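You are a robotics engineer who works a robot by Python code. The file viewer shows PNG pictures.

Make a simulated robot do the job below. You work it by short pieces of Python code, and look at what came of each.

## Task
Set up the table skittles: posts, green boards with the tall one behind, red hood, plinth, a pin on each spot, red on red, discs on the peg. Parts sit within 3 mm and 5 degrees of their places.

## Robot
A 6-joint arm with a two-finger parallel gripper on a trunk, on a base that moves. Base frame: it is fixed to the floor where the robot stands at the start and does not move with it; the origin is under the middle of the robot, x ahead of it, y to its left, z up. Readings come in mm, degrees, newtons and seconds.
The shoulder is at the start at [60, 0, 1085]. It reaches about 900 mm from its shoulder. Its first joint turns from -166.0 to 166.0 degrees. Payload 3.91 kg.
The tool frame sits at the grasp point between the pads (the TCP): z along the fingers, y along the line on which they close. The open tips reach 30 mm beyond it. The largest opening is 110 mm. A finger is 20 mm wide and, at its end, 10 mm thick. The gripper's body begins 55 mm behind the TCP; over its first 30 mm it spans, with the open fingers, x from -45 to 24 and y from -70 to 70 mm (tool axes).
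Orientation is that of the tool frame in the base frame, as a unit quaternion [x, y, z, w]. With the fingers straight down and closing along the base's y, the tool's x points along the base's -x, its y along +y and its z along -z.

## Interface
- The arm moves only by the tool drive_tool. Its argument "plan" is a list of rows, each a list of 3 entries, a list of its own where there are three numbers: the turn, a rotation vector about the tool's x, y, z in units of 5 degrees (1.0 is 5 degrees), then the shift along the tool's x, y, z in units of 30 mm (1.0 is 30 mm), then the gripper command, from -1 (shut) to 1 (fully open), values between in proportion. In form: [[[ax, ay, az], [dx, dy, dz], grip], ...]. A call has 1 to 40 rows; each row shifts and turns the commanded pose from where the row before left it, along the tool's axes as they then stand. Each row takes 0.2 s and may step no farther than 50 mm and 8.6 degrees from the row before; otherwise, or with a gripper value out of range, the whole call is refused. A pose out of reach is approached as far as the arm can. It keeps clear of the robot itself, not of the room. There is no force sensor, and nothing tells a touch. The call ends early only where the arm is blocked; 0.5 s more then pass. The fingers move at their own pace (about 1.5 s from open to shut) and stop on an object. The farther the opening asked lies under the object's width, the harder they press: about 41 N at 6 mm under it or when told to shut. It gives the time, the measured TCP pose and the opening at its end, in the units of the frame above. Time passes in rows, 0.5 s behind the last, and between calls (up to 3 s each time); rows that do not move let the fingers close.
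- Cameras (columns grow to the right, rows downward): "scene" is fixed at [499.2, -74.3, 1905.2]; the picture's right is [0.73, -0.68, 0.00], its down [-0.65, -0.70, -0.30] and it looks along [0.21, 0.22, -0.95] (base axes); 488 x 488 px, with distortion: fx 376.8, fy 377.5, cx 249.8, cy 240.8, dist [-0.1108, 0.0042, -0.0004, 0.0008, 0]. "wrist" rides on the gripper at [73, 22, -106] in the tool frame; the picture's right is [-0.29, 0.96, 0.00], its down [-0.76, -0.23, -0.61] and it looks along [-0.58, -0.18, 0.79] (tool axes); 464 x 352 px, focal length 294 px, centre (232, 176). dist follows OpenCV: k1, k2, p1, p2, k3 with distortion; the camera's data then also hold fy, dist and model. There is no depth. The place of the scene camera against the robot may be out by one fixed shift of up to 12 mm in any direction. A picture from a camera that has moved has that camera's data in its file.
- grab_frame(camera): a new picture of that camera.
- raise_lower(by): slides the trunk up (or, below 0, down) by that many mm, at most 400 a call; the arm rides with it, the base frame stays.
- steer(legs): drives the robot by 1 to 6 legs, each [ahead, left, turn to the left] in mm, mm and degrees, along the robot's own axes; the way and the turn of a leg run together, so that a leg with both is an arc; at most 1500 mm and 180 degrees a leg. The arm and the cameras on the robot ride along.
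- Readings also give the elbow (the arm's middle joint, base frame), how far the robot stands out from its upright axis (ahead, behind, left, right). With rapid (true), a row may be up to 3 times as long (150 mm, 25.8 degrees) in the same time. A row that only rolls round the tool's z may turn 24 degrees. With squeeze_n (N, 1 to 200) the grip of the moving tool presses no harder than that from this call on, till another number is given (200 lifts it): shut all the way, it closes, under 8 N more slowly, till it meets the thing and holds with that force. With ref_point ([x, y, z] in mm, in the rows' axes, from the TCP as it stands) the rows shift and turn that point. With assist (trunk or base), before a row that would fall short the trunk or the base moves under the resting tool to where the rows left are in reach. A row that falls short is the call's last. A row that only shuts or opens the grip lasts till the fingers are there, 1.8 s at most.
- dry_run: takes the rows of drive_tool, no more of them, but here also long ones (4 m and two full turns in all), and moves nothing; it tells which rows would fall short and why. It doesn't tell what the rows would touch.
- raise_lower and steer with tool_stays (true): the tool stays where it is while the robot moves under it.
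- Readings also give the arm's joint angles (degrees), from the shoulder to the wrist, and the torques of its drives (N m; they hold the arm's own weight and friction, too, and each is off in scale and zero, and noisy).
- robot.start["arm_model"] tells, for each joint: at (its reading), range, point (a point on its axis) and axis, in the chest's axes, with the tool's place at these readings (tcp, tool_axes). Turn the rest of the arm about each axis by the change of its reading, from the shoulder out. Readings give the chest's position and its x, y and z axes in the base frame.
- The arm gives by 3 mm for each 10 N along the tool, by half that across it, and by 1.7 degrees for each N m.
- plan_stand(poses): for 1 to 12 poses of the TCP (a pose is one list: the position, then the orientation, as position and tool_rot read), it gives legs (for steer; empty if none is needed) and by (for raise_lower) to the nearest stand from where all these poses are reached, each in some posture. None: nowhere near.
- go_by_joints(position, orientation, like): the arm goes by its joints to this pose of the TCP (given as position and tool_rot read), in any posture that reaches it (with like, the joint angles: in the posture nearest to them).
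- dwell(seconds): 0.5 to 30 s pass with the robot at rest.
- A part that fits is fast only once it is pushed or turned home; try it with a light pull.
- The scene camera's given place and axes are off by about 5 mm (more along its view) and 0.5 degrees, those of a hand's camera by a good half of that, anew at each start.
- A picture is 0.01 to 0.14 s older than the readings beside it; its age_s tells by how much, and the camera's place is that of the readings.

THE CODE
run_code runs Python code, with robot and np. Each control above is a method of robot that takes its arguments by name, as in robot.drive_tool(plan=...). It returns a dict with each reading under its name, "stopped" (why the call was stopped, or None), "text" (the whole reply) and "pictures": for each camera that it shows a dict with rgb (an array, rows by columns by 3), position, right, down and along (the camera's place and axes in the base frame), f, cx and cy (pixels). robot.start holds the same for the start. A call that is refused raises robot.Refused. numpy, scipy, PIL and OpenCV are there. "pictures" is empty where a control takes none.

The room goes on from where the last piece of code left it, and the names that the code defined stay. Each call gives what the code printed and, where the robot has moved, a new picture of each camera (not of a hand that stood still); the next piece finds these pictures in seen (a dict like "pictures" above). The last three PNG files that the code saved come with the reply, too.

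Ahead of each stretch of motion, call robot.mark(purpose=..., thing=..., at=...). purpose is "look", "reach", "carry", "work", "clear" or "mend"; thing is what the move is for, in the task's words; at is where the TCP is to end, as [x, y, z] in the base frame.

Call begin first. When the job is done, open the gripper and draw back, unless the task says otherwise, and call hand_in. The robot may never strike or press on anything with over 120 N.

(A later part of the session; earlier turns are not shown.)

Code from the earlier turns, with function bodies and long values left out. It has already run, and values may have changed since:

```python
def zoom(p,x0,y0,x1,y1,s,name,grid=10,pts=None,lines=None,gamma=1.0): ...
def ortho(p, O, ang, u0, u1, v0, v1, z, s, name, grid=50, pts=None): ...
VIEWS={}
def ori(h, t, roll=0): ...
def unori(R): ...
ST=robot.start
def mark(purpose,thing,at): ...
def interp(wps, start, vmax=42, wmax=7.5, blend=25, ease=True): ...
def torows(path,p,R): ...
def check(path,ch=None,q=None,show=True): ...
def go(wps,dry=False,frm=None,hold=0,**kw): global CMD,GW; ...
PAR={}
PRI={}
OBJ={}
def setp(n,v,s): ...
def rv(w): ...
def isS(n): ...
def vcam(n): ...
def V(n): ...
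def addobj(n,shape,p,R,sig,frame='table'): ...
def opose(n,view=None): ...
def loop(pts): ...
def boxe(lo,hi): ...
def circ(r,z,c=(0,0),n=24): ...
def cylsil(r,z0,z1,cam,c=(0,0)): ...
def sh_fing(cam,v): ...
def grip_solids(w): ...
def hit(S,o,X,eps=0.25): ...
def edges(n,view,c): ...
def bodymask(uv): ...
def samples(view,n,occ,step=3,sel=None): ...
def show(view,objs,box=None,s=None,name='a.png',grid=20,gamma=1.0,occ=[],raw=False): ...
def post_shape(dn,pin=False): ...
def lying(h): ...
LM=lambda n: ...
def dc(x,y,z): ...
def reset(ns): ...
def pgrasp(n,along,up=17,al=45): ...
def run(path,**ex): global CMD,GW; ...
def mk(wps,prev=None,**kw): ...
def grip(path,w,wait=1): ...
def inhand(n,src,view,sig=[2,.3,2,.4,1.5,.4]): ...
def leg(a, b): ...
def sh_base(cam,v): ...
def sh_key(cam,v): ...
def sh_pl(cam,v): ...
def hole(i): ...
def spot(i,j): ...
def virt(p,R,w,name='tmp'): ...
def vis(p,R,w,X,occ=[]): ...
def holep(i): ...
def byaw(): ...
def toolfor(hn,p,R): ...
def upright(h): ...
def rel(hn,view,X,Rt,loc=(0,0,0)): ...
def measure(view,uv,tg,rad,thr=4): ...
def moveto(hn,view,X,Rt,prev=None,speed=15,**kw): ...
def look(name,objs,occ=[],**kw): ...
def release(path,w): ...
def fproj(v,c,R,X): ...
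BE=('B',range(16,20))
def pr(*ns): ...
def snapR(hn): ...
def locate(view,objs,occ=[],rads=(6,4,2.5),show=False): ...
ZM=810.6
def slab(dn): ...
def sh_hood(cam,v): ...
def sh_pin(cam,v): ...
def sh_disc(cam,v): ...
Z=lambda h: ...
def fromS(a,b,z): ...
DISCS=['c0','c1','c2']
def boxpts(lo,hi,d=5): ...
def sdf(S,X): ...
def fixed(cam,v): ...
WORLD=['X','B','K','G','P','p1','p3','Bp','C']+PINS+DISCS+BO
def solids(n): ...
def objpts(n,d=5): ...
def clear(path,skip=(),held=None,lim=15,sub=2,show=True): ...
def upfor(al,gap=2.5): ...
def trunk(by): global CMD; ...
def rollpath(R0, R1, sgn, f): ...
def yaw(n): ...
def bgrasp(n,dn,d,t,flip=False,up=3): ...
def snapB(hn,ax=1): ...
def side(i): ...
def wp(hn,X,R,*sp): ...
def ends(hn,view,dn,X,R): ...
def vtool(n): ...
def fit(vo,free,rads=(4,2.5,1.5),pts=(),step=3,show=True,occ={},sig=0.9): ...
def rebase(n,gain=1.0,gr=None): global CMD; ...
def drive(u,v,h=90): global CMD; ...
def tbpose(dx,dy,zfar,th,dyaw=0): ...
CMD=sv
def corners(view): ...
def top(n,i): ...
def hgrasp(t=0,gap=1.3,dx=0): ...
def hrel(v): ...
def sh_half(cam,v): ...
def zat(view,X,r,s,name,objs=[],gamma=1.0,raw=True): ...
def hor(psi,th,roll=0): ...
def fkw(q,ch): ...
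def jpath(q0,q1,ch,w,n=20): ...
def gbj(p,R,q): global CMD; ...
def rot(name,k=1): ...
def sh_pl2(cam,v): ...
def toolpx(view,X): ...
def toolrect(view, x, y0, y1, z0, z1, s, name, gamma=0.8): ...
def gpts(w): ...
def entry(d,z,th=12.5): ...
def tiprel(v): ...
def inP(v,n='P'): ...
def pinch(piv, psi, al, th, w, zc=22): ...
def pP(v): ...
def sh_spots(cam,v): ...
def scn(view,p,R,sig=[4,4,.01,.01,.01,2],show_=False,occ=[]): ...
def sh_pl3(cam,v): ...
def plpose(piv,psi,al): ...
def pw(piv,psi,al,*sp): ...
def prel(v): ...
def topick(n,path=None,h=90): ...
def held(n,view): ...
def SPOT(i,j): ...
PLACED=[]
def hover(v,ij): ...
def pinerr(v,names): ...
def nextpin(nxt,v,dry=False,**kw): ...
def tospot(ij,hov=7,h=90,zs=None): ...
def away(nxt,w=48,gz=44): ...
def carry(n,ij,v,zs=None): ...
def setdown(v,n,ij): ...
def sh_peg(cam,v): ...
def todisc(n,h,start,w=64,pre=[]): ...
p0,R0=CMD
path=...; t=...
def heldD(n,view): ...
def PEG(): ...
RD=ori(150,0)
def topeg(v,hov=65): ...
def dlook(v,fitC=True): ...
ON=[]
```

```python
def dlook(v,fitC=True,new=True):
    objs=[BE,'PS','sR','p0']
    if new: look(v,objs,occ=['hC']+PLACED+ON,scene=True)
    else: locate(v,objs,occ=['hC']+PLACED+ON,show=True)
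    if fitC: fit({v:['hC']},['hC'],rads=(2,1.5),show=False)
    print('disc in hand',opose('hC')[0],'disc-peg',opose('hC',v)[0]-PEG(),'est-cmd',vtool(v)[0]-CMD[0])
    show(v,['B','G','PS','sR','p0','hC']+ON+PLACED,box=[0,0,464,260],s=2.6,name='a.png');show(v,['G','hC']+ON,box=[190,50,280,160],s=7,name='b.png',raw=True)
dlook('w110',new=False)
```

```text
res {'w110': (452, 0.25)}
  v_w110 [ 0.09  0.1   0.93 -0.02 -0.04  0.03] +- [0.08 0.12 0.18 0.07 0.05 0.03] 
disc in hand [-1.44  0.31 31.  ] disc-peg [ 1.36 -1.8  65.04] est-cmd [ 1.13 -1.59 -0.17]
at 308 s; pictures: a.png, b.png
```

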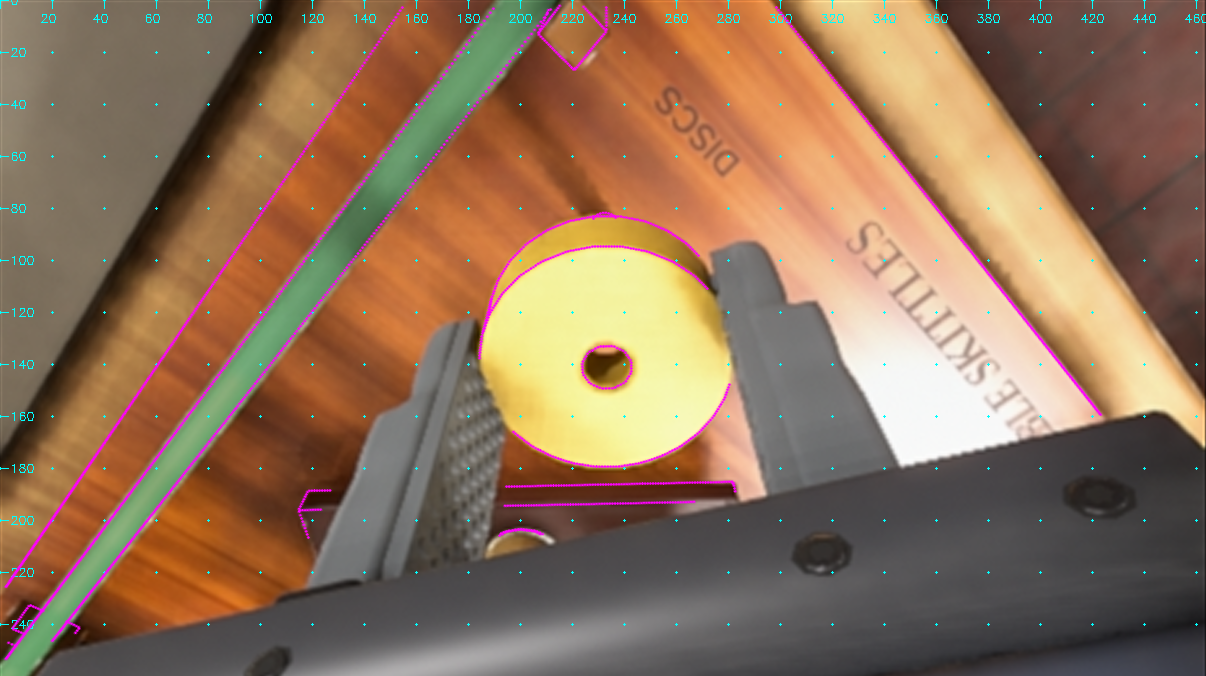

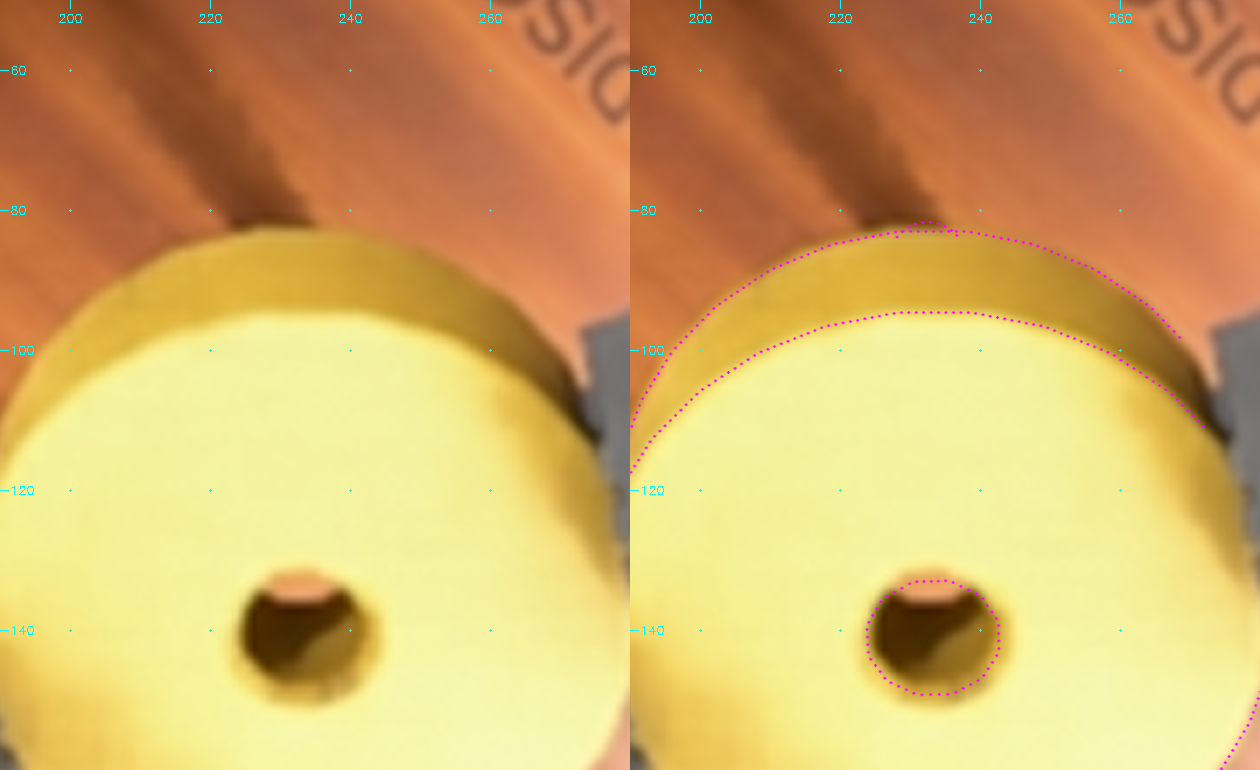

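```python
def onpeg(v,v2,z=49):
    e=opose('hC',v)[0]-PEG();assert np.hypot(*e[:2])<4
    p1=CMD[0]-e*[.85,.85,1]+[0,0,61];p2=p1-[0,0,61-z]
    run(mk([(p1,CMD[1],0,3),(p2,CMD[1],0,6)],ease=False));dlook(v2)
onpeg('w110','w111')
```

```text
t 309.4 stop None | p [-602.73   89.24  901.6 ] ori [150.22  -0.45   0.25] w 45.7 | q [-45.5, 37.6, 0.0, 104.2, 0.2, 38.6, -14.8] | base [-330.05 -238.58] 89.9 sh z 1082.1
   meas-cmd [ 1.74 -1.6  -0.58] [-0.44 -0.27  0.21] tq [-0.37, -15.48, -0.22, -2.62, -0.14, -0.27, 0.04]
w111 corr [ 1.78 -0.11 -0.07 -0.03 -0.04  0.03] est-cmd [ 1.57 -1.93 -0.14] [-0.42 -0.28  0.13]
disc in hand [-1.45  0.3  31.01] disc-peg [ 0.63 -0.66 49.02] est-cmd [ 1.57 -1.93 -0.14]
at 309 s; pictures: scene, wrist, a.png, b.png
```

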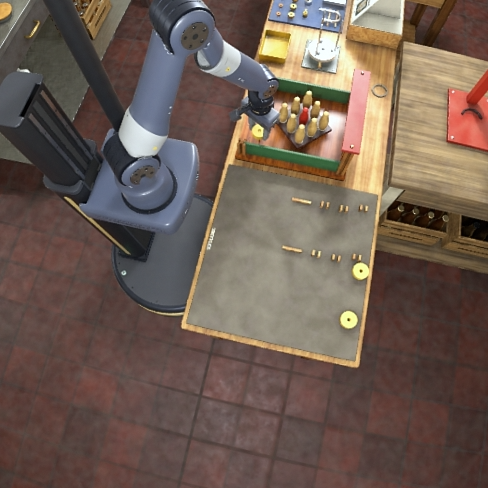

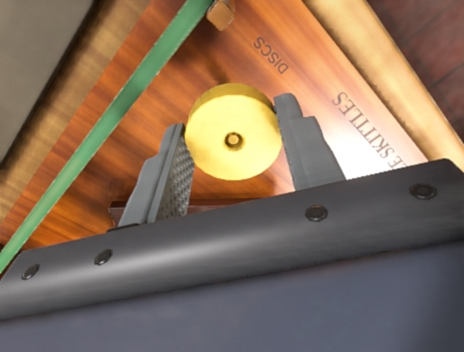

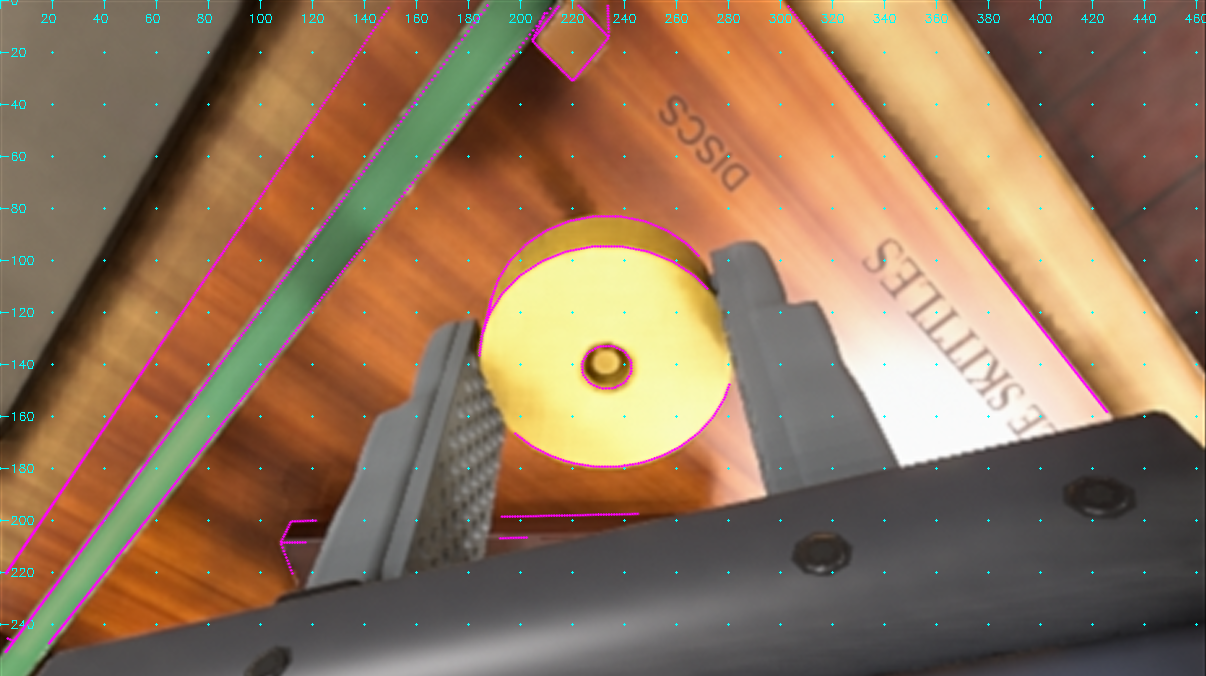

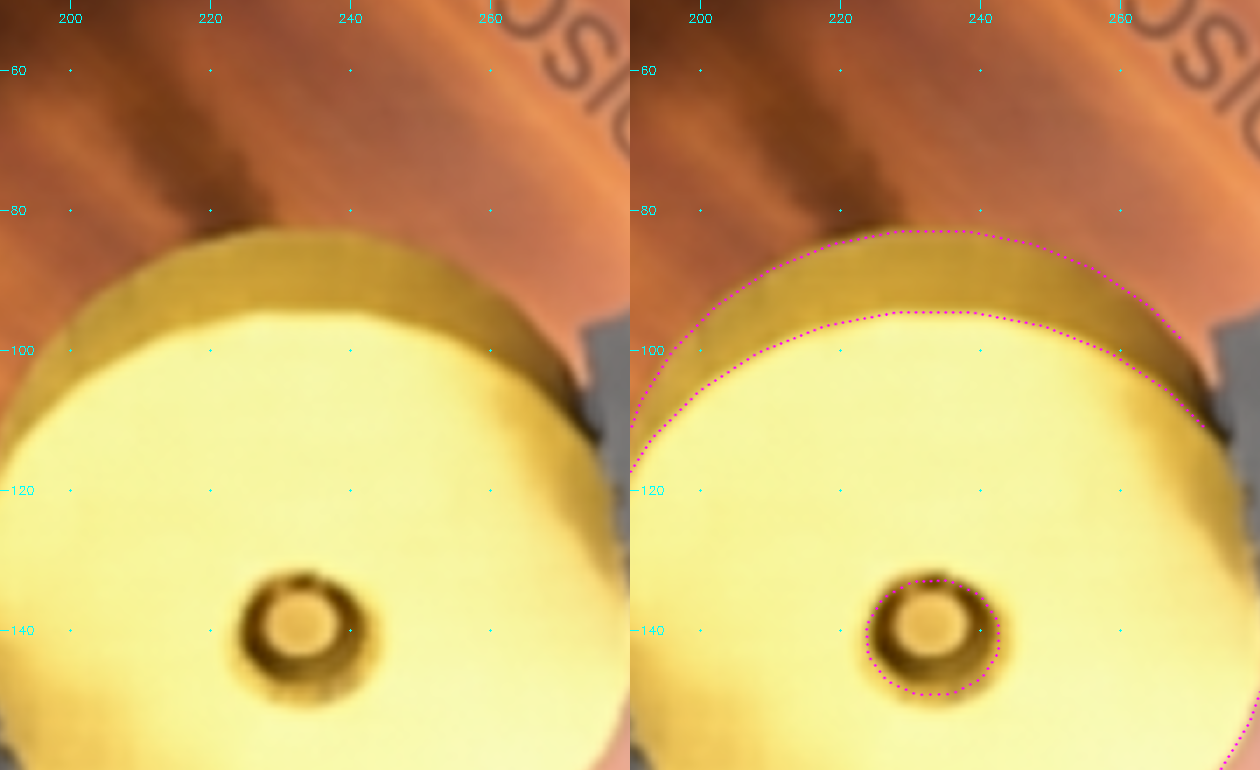

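```python
def down(v,n,v2):
    e=opose('hC',v)[0]-PEG();zt=14.23*len(ON);p=CMD[0]-e*[.7,.7,1]+[0,0,zt-.3]
    run(mk([(p,CMD[1],0,14)]));dlook(v2);e=opose('hC',v2)[0]-PEG();assert abs(e[2]-zt)<2,e
    OBJ[n]['p']=PEG()+[0,0,zt];setp(n,np.zeros(6),np.array([1,1,1,0,0,0.]));WORLD.append(n);ON.append(n)
def nextdisc(n,h,v):
    p0,R0=CMD;d=(opose(n)[0]-p0)[:2];d/=np.linalg.norm(d)
    path,t=todisc(n,h,[(p0,R0,60)],pre=[(np.r_[p0[:2],914],R0,60,30),(np.r_[p0[:2]+d*25,936],R0,62,40)])
    ok,_=check(path);c=clear(path[:-1],lim=20);t_=robot.dry_run(plan=torows(path,*CMD))['text'];print(t_)
    assert ok and 'every row' in t_ and all(x[0]>2.9 or x[1]==0 for x in c.values()),c
    mark('clear','disc',CMD[0]);run(path[:1]);mark('reach','disc',t);run(path[1:]);look(v,[],scene=True);heldD(n,v)
# second disc's place, from the picture taken while gripping the first
PRI['c1']=(PAR['c1'].copy(),np.array([2,2,0,0,0,0.]));fit({'w109':['c1']},['c1'],rads=(4,2.5,1.5))
down('w111','c0','w112')
nextdisc('c1',60,'w113')
show('Sw113',['c0','G'],box=[240,110,285,165],s=11,name='b.png',raw=True)
```

```text
res {'w109': (127, 0.33)}
  c1 [-0.74  2.75  0.    0.    0.    0.  ] +- [0.08 0.07 0.   0.   0.   0.  ] -> p [-246.75  472.53  810.6 ]
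t 310.7 stop None | p [-602.29   88.81  853.7 ] ori [150.22  -0.45   0.25] w 45.7 | q [-45.5, 44.9, 0.0, 104.0, 0.2, 31.5, -14.9] | base [-330.11 -238.66] 89.9 sh z 1082.3
   meas-cmd [ 2.62 -2.48  0.84] [-0.44 -0.27  0.21] tq [-0.05, -13.28, -0.15, -2.37, -0.18, -0.61, 0.01]
w112 corr [ 1.18  0.18  0.48 -0.1   0.1   0.12] est-cmd [ 2.04 -2.14  0.5 ] [-0.6  -0.27  0.16]
disc in hand [-1.51  0.3  31.12] disc-peg [ 0.61 -0.47  0.23] est-cmd [ 2.04 -2.14  0.5 ]
rows 23 ik err 0.03 margin [119.  40.  29. 164.  41. 148.] max step [5. 5. 9. 0. 4. 5.] end [ 7. 78. 31. -0. 71. 23.]
clear: [(('fing', 'B'), (0.7, 0)), (('fing', 'X'), (3.0, 20)), (('fing', 'c0'), (4.9, 0)), (('fing', 'c1'), (8.2, 19)), (('fing', 'sR'), (14.1, 2.5)), (('fing', 'G'), (19.2, 3.5))]
every row is in reach
t 311.3 stop None | p [-604.49   88.27  852.  ] ori [149.99  -0.22   0.12] w 60.5 | q [-45.5, 45.0, 0.0, 104.1, 0.2, 31.0, -14.9] | base [-330.11 -238.66] 89.9 sh z 1082.0
   meas-cmd [ 0.42 -3.03 -0.86] [-0.22 -0.13 -0.01] tq [0.56, -15.56, -0.31, -1.73, -0.13, -0.15, -0.04]
t 317.2 stop None | p [-245.38  469.35  842.  ] ori [60.18 -0.33 -0.15] w 46.6 | q [7.3, 77.8, 0.0, 32.0, 0.0, 70.5, 22.5] | base [-330.05 -238.58] 89.9 sh z 1082.9
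   meas-cmd [ 1.37 -3.18 -1.6 ] [-0.36  0.04  0.18] tq [-0.27, -26.07, -0.1, -5.36, -0.13, -0.21, 0.04]
w113 corr [ 0.6  -0.91  0.64  0.    0.    0.  ] est-cmd [ 0.77 -2.26 -2.24] [-0.44 -0.02  0.15]
by readings [-1.78  1.92 30.74]
res {'w113': (108, 0.21)}
  hC [ 0.93  0.04 -0.1  -0.07 -0.12  0.  ] +- [0.18 0.11 0.35 0.27 0.33 0.  ] -> p [-0.85  0.24 30.64]
at 317 s; pictures: scene, wrist, a.png, b.png
```

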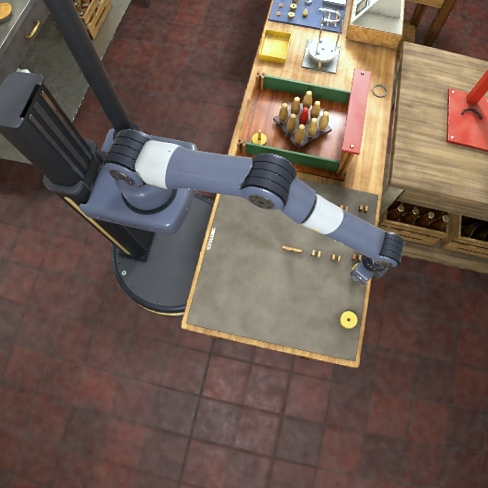

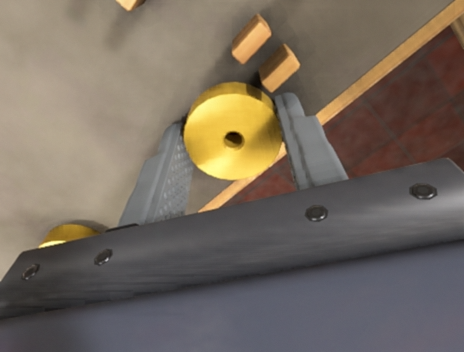

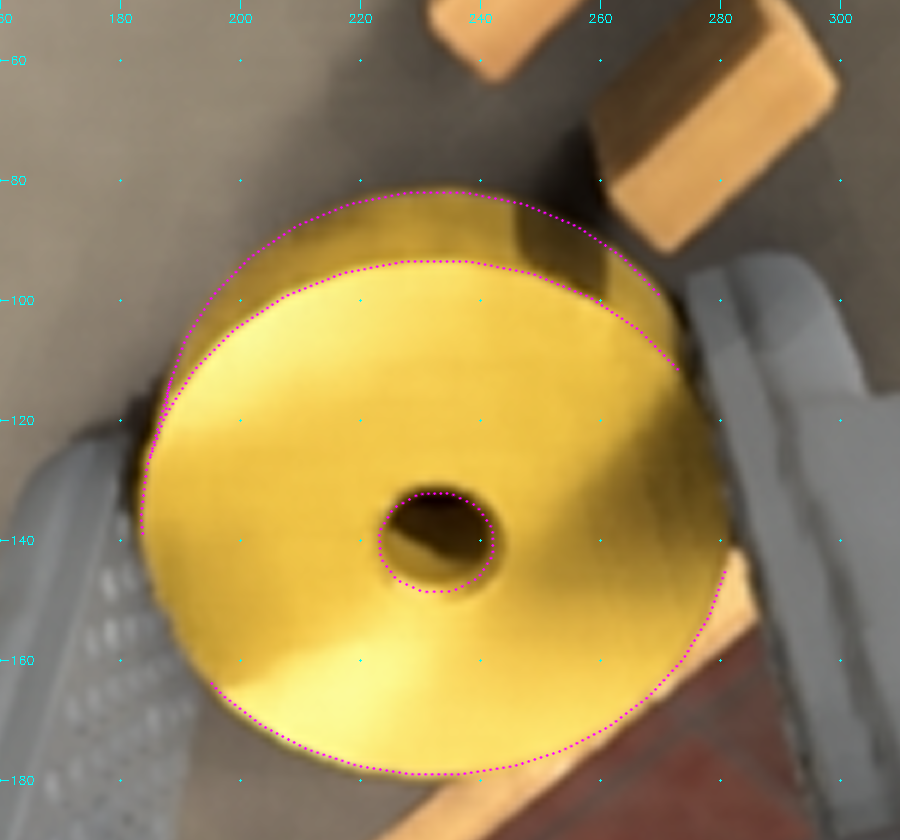

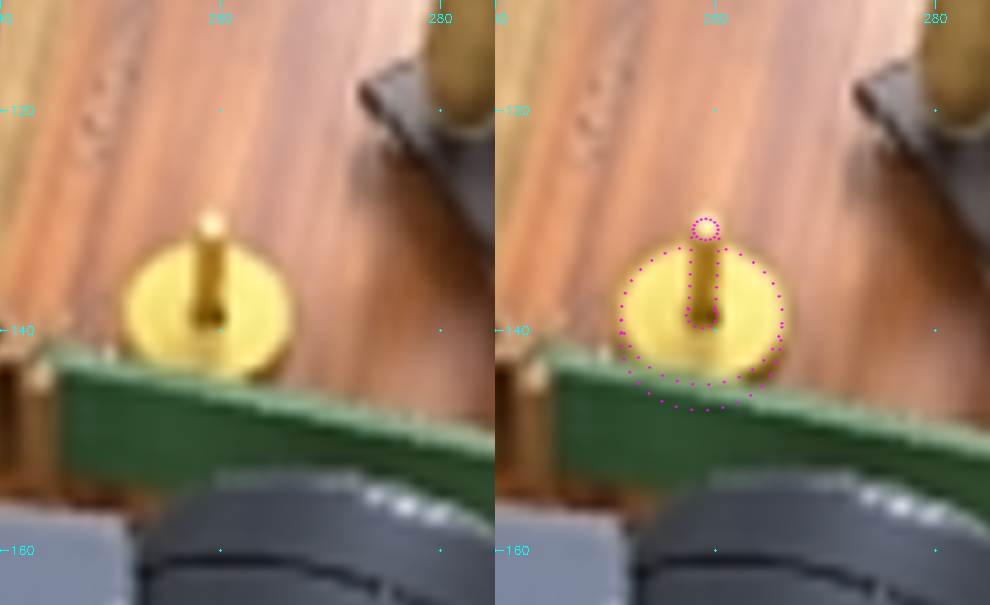

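```python
CMD=(CMD[0]+[1.1,-1.8,-.6],rv([-.3,-.15,0])@CMD[1])
topeg('w114')
```

```text
rows 19 ik err 0.05 margin [118.  42.  30. 164.  43. 148.] max step [5. 6. 9. 0. 4. 6.] end [-46.  35. 104.  -0.  41. -14.]
clear: [(('fing', 'X'), (5.4, 0)), (('held', 'X'), (6.1, 0))]
t 322.1 stop None | p [-601.61   89.8   915.9 ] ori [150.21  -0.11   0.12] w 46.6 | q [-45.5, 35.5, 0.0, 104.0, 0.1, 40.5, -14.9] | base [-330.11 -238.66] 89.9 sh z 1082.4
   meas-cmd [ 2.33  0.22 -1.74] [-0.16 -0.04  0.21] tq [0.21, -14.85, -0.06, -2.89, -0.01, -0.15, -0.03]
w114 corr [-0.21 -0.08  0.27 -0.02  0.   -0.02] est-cmd [ 0.29  0.28 -1.21] [-0.23 -0.15  0.31]
disc in hand [-0.62  0.27 30.15] disc-peg [ 0.55  0.02 64.28] est-cmd [ 0.29  0.28 -1.21]
at 322 s; pictures: scene, wrist, a.png, b.png
```

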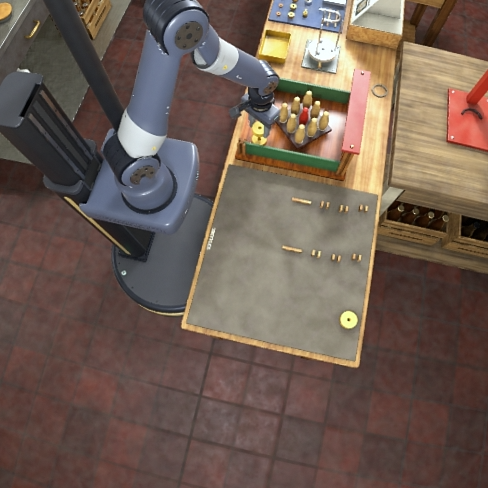

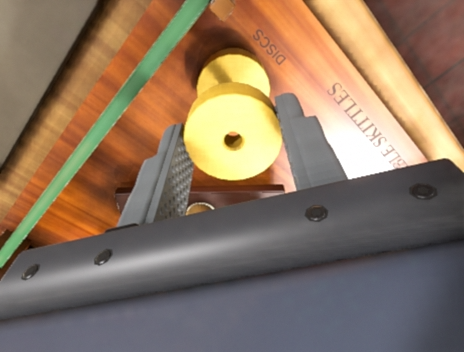

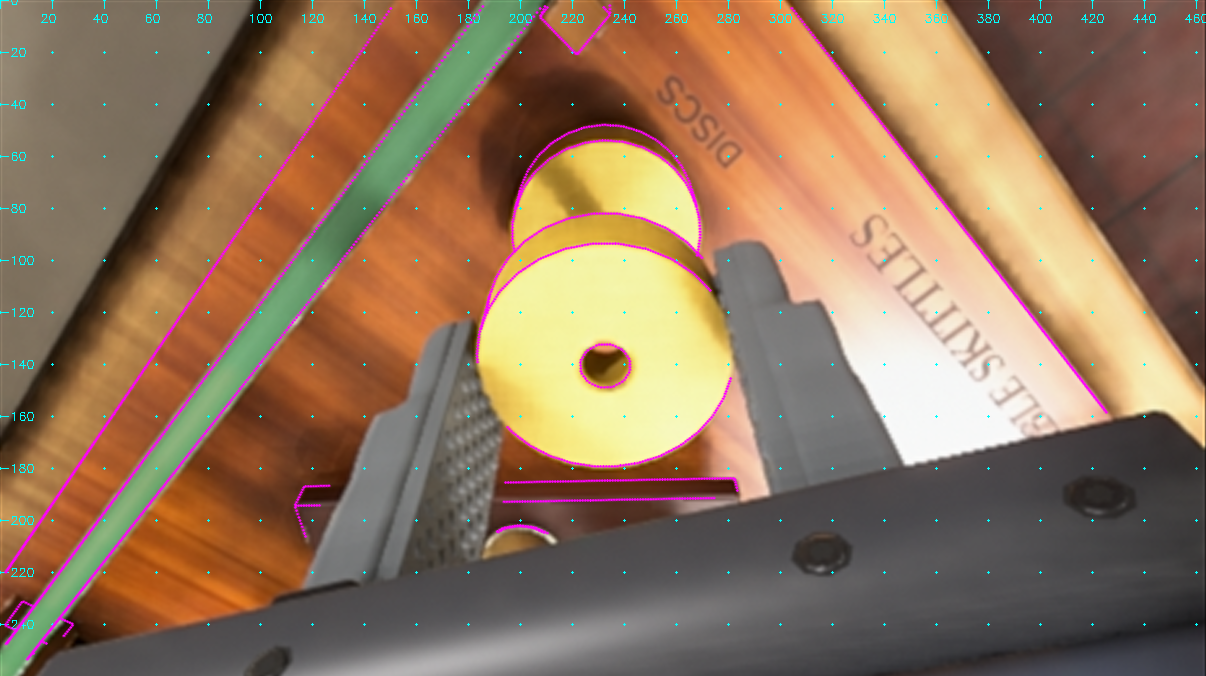

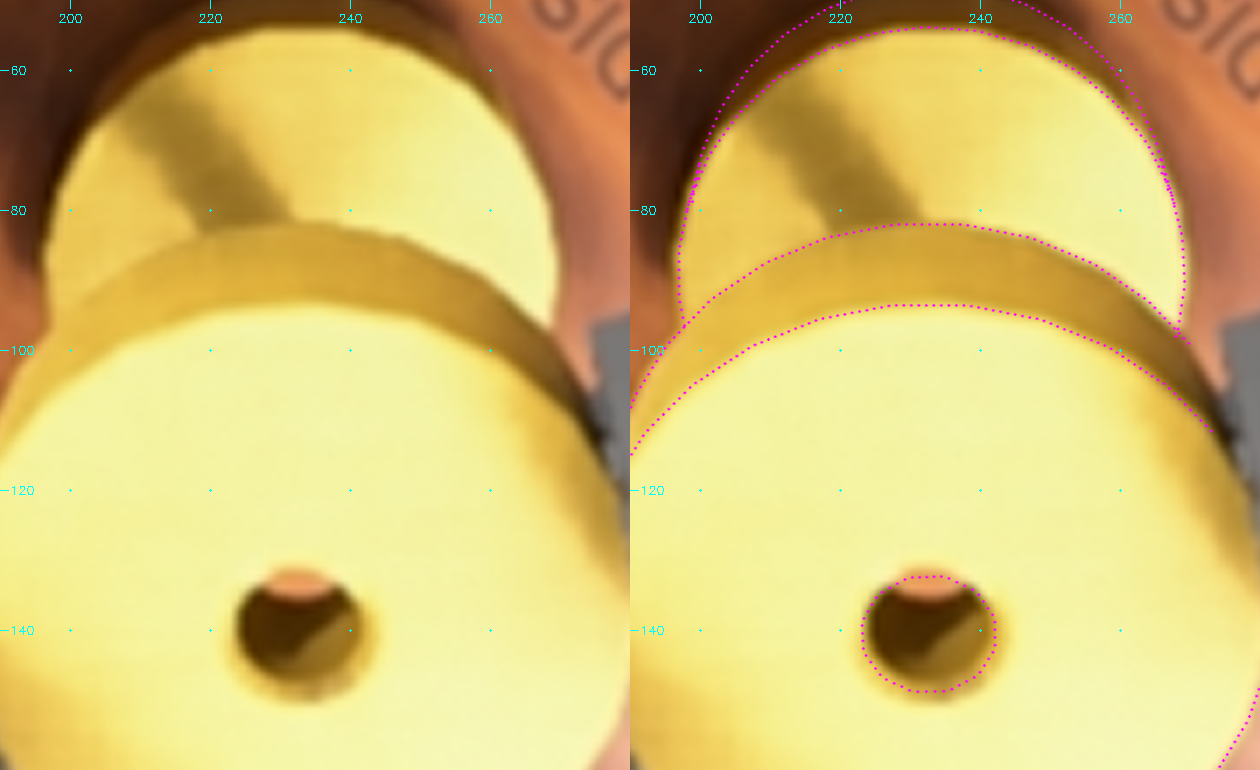

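```python
onpeg('w114','w115')
e=opose('hC','w115')[0]-PEG();assert e[2]<51.5 and np.hypot(*e[:2])<1.5 and abs(opose('hC')[0][2]-30.3)<1,e
down('w115','c1','w116')
nextdisc('c2',85,'w117')
show('Sw117',['c0','c1','G'],box=[240,110,285,165],s=11,name='b.png',raw=True)
```

```text
t 323.4 stop None | p [-603.12   89.02  900.2 ] ori [150.21  -0.11   0.12] w 46.6 | q [-45.5, 37.8, 0.0, 104.2, 0.1, 38.1, -14.9] | base [-330.05 -238.58] 89.9 sh z 1082.4
   meas-cmd [ 1.29 -0.54 -2.16] [-0.16 -0.04  0.21] tq [-0.57, -14.51, -0.12, -2.53, -0.06, -0.25, 0.05]
w115 corr [-0.01  0.68 -0.4   0.    0.09  0.01] est-cmd [ 0.64  0.25 -1.42] [-0.16 -0.02  0.32]
disc in hand [-0.66  0.28 30.23] disc-peg [ 0.33  0.03 48.71] est-cmd [ 0.64  0.25 -1.42]
t 324.5 stop None | p [-603.31   89.27  867.5 ] ori [150.21  -0.11   0.12] w 46.9 | q [-45.7, 42.6, 0.0, 104.3, 0.1, 33.1, -14.7] | base [-330.05 -238.58] 89.9 sh z 1082.6
   meas-cmd [ 1.32 -0.27 -0.08] [-0.16 -0.04  0.21] tq [0.25, -13.93, -0.44, -0.85, -0.23, -0.07, 0.05]
w116 corr [ 1.51 -0.64  0.23 -0.12  0.06  0.11] est-cmd [ 0.52 -0.31 -0.16] [-0.15 -0.02  0.36]
disc in hand [-0.9   0.22 30.5 ] disc-peg [-0.2  -0.39 14.92] est-cmd [ 0.52 -0.31 -0.16]
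rows 24 ik err 0.04 margin [118.  35.  19. 164.  37. 147.] max step [ 6.  6. 12.  0.  5.  4.] end [ 20.  83.  21.  -0.  76. -15.]
clear: [(('fing', 'X'), (3.0, 21)), (('fing', 'c1'), (6.1, 0.5)), (('fing', 'c0'), (6.2, 0)), (('fing', 'c2'), (8.2, 20)), (('fing', 'sR'), (14.0, 2.5)), (('fing', 'B'), (15.4, 0)), (('fing', 'G'), (17.5, 2.5))]
every row is in reach
t 325.0 stop None | p [-604.51   88.77  865.8 ] ori [150.21  -0.11   0.12] w 60.6 | q [-45.7, 42.9, 0.0, 104.4, -0.1, 32.8, -14.6] | base [-330.05 -238.58] 89.9 sh z 1082.4
   meas-cmd [ 0.12 -0.78 -1.78] [-0.16 -0.04  0.21] tq [0.13, -15.82, -0.16, -2.05, 0.02, -0.19, -0.02]
t 331.3 stop None | p [-97.42 459.12 841.3 ] ori [85.14 -0.06  0.1 ] w 43.4 | q [19.8, 83.6, 0.0, 19.8, 0.1, 76.6, -15.2] | base [-330.05 -238.58] 89.9 sh z 1084.3
   meas-cmd [ 0.9  1.5 -2.3] [-0.05  0.1   0.14] tq [-0.5, -26.81, -0.22, -5.67, -0.08, -0.26, 0.03]
w117 corr [ 1.15 -0.51  0.41  0.    0.    0.  ] est-cmd [-0.24  2.01 -2.71] [-0.11  0.16  0.23]
by readings [ 1.92 -0.49 30.3 ]
res {'w117': (104, 0.2)}
  hC [ 0.49 -0.04  0.   -0.01 -0.08  0.  ] +- [0.17 0.11 0.34 0.27 0.33 0.  ] -> p [ 2.41  0.16 30.3 ]
at 331 s; pictures: scene, wrist, a.png, b.png
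```

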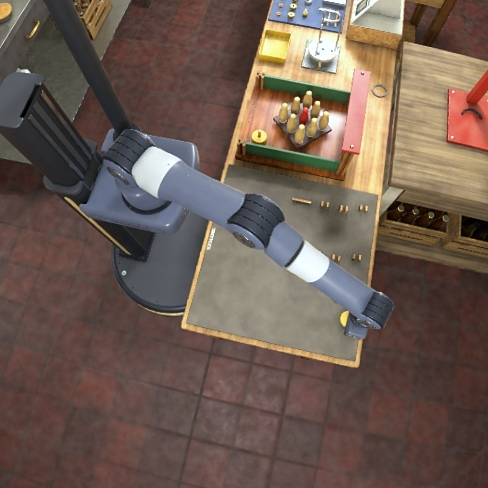

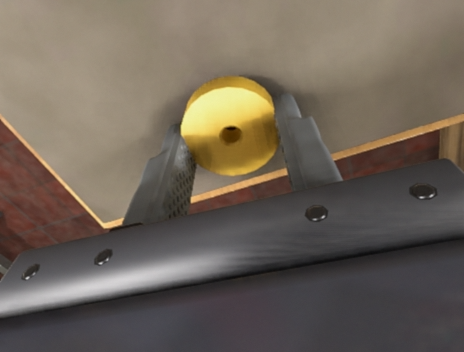

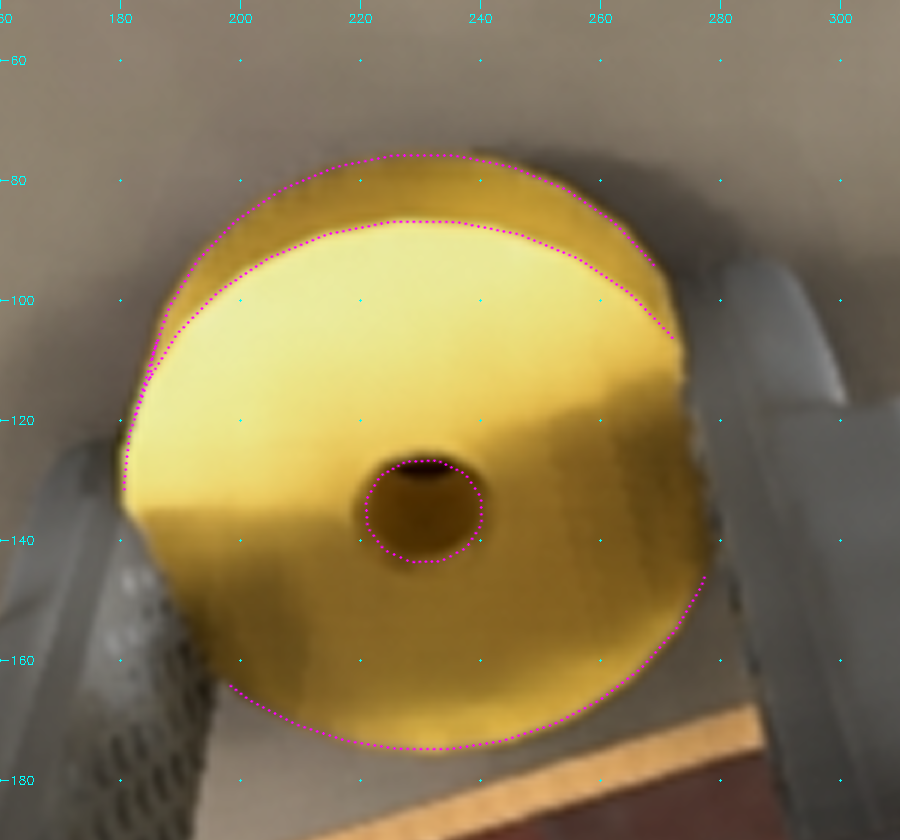

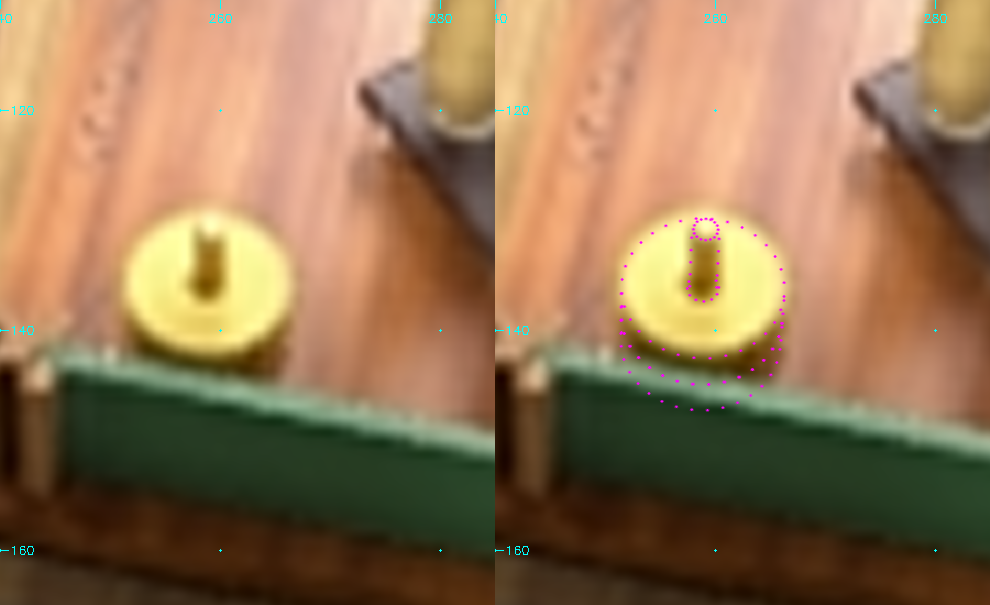

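```python
CMD=(CMD[0]+[.5,0,-1.2],CMD[1])
topeg('w118')
```

```text
rows 20 ik err 0.04 margin [118.  36.  19. 164.  38. 146.] max step [ 6.  7. 11.  0.  5.  3.] end [-46.  36. 103.  -0.  41. -14.]
clear: [(('held', 'X'), (15.0, 0)), (('fing', 'X'), (15.3, 0)), (('fing', 'G'), (19.3, 19))]
t 336.3 stop None | p [-606.21   89.82  916.4 ] ori [150.21   0.24   0.33] w 43.4 | q [-45.6, 35.8, 0.0, 103.5, 0.6, 40.5, -15.1] | base [-330.11 -238.66] 89.9 sh z 1083.7
   meas-cmd [ 0.58 -1.32 -0.9 ] [-0.17  0.38  0.21] tq [0.04, -14.29, -0.07, -2.92, 0.02, -0.24, -0.03]
w118 corr [-0.24 -0.1   0.18 -0.02  0.01 -0.06] est-cmd [-0.38 -0.59 -1.23] [-0.24  0.34  0.18]
disc in hand [ 2.62  0.26 29.85] disc-peg [-0.42 -0.9  64.22] est-cmd [-0.38 -0.59 -1.23]
at 336 s; pictures: scene, wrist, a.png, b.png
```

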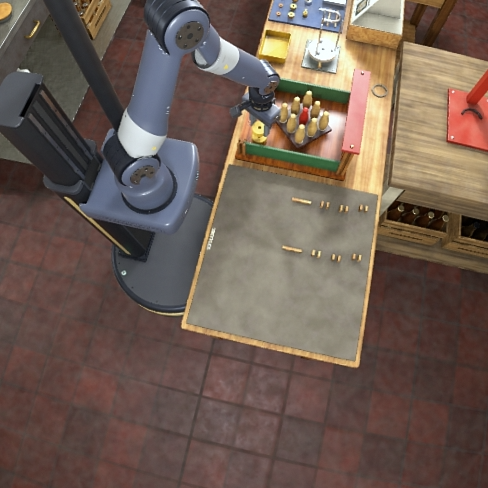

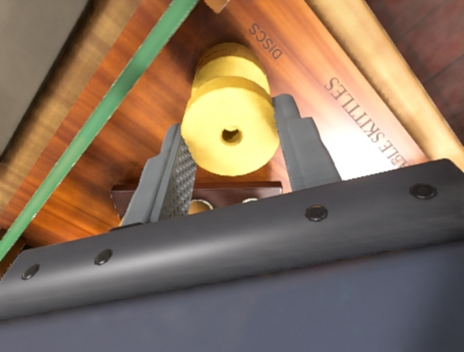

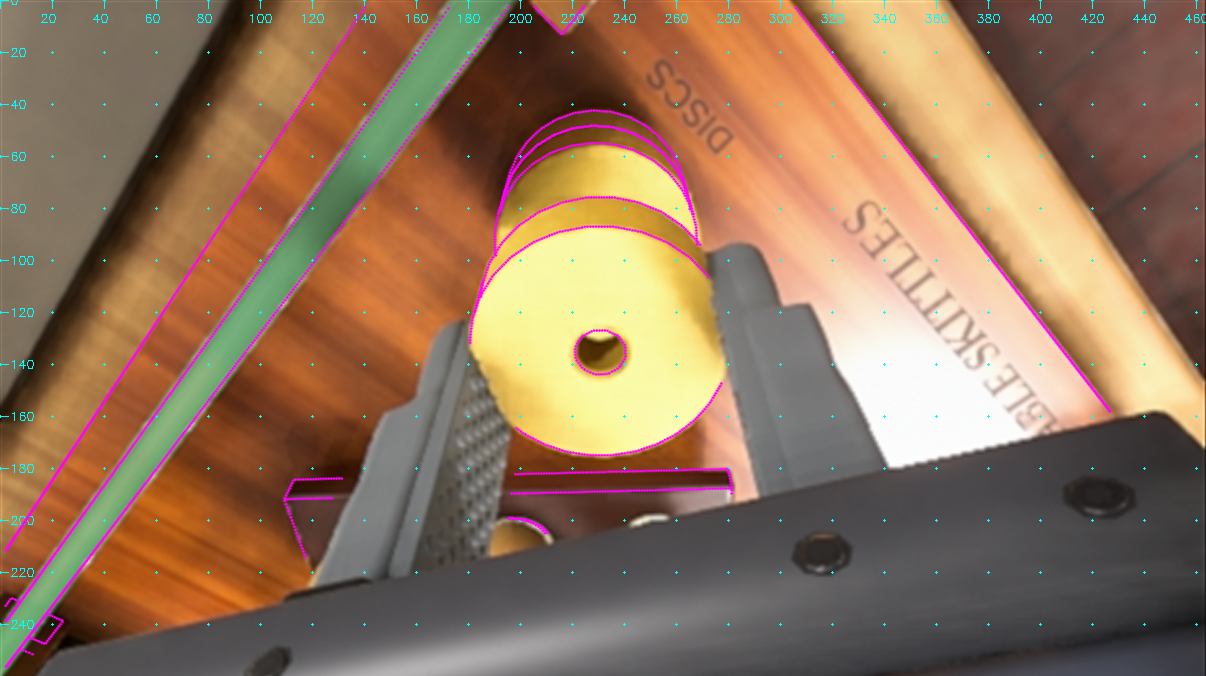

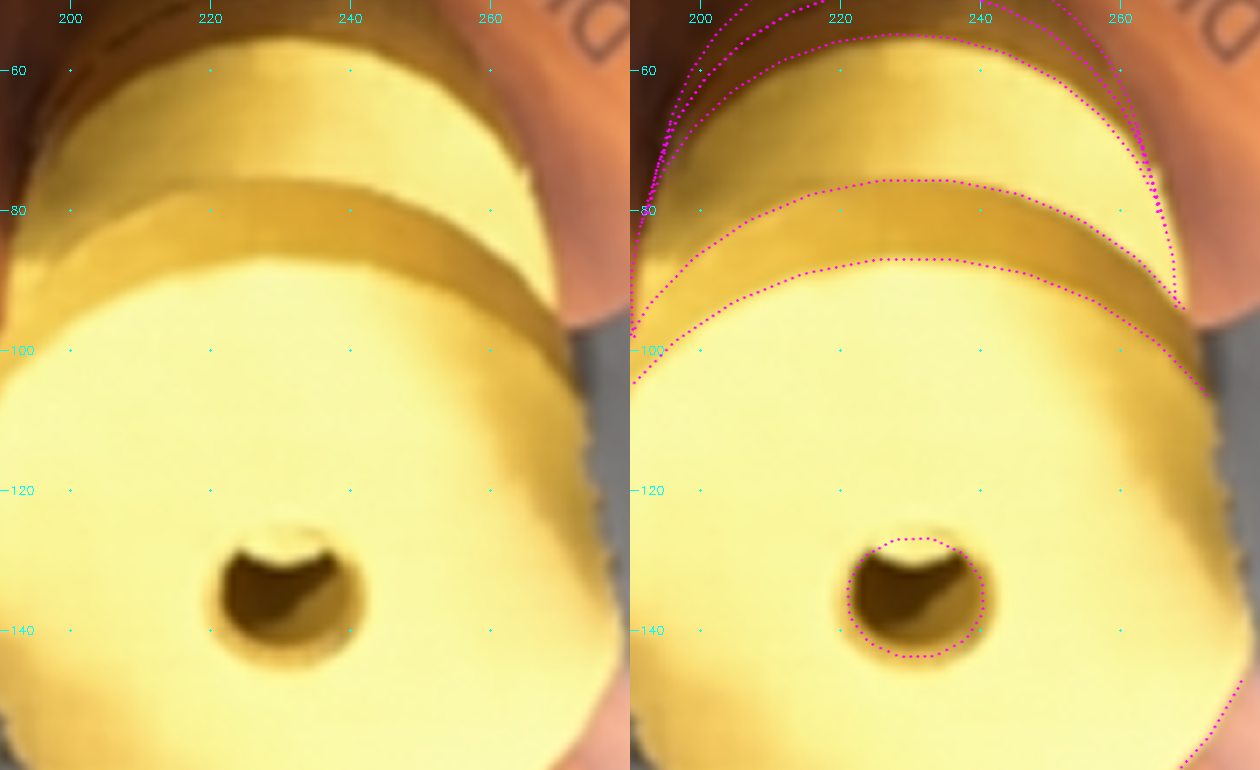

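```python
onpeg('w118','w119')
e=opose('hC','w119')[0]-PEG();assert e[2]<51.5 and np.hypot(*e[:2])<1.5 and abs(opose('hC')[0][2]-30)<1,e
down('w119','c2','w120')
p0,R0=CMD;pF=np.array([-620,30,1045.]);RF=ori(112,12)
path=mk([(np.r_[p0[:2],922],R0,62,26),(np.array([-610,70,975.]),ori(135,4),90,36),(pF,RF,110,32)],[(p0,R0,60)])
ok,_=check(path);c=clear(path,lim=20);t_=robot.dry_run(plan=torows(path,*CMD))['text'];print(t_)
assert ok and 'every row' in t_ and all(x[0]>2.9 or x[1]==0 for x in c.values()),c
mark('clear','disc',pF);run(path)
look('w121',[],scene=True)
zoom(VIEWS['w121'],0,0,464,280,2.6,'a.png',grid=0)
zoom(VIEWS['Sw121'],225,50,385,190,7,'b.png',grid=0)
```

```text
t 337.6 stop None | p [-605.15   91.88  900.8 ] ori [150.21   0.57  -0.02] w 43.4 | q [-45.6, 37.9, 0.0, 104.0, 0.2, 37.6, -14.8] | base [-330.11 -238.66] 89.9 sh z 1083.7
   meas-cmd [ 1.28 -0.02 -1.28] [0.31 0.48 0.21] tq [-0.54, -15.59, -0.24, -2.54, -0.16, -0.28, 0.03]
w119 corr [ 1.08 -0.65  1.37 -0.06  0.14  0.05] est-cmd [ 0.48 -0.39 -1.41] [0.23 0.48 0.2 ]
disc in hand [ 2.55  0.21 29.96] disc-peg [ 0.7   0.38 48.7 ] est-cmd [ 0.48 -0.39 -1.41]
t 338.3 stop None | p [-607.98   90.43  882.3 ] ori [150.21   0.46   0.1 ] w 43.5 | q [-45.7, 40.6, 0.0, 104.0, 0.2, 35.0, -14.8] | base [-330.05 -238.58] 89.9 sh z 1083.9
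   meas-cmd [-1.05 -1.2   0.76] [0.15 0.45 0.21] tq [0.32, -12.56, 0.28, -2.31, -0.01, -0.35, -0.02]
w120 corr [ 0.96 -0.65  0.47 -0.04  0.1   0.02] est-cmd [ 0.06 -0.55  0.83] [0.18 0.42 0.25]
disc in hand [ 2.39  0.12 30.14] disc-peg [-0.29  0.09 30.22] est-cmd [ 0.06 -0.55  0.83]
rows 9 ik err 0.01 margin [106.  77.  43. 155.  66. 130.] max step [ 3.  5.  1.  3.  4. 12.] end [-58.  13. 109.  -9.  49.  42.]
clear: [(('fing', 'c2'), (5.6, 0)), (('fing', 'c1'), (5.7, 0)), (('fing', 'c0'), (16.3, 0)), (('fing', 'sR'), (18.0, 0))]
every row is in reach
t 341.1 stop None | p [-617.32   29.69 1044.8 ] ori [112.09  12.31   0.09] w 110.0 | q [-58.3, 12.0, 0.0, 109.3, -9.5, 48.9, 41.7] | base [-330.05 -238.58] 89.9 sh z 1083.7
   meas-cmd [ 2.68 -0.31 -0.2 ] [0.26 0.2  0.11] tq [0.23, -8.58, 0.03, -4.84, -0.08, -0.49, -0.05]
w121 corr [0.73 0.06 0.38 0.   0.   0.  ] est-cmd [ 1.95 -0.37 -0.58] [0.24 0.2  0.05]
at 341 s; pictures: scene, wrist, a.png, b.png
```

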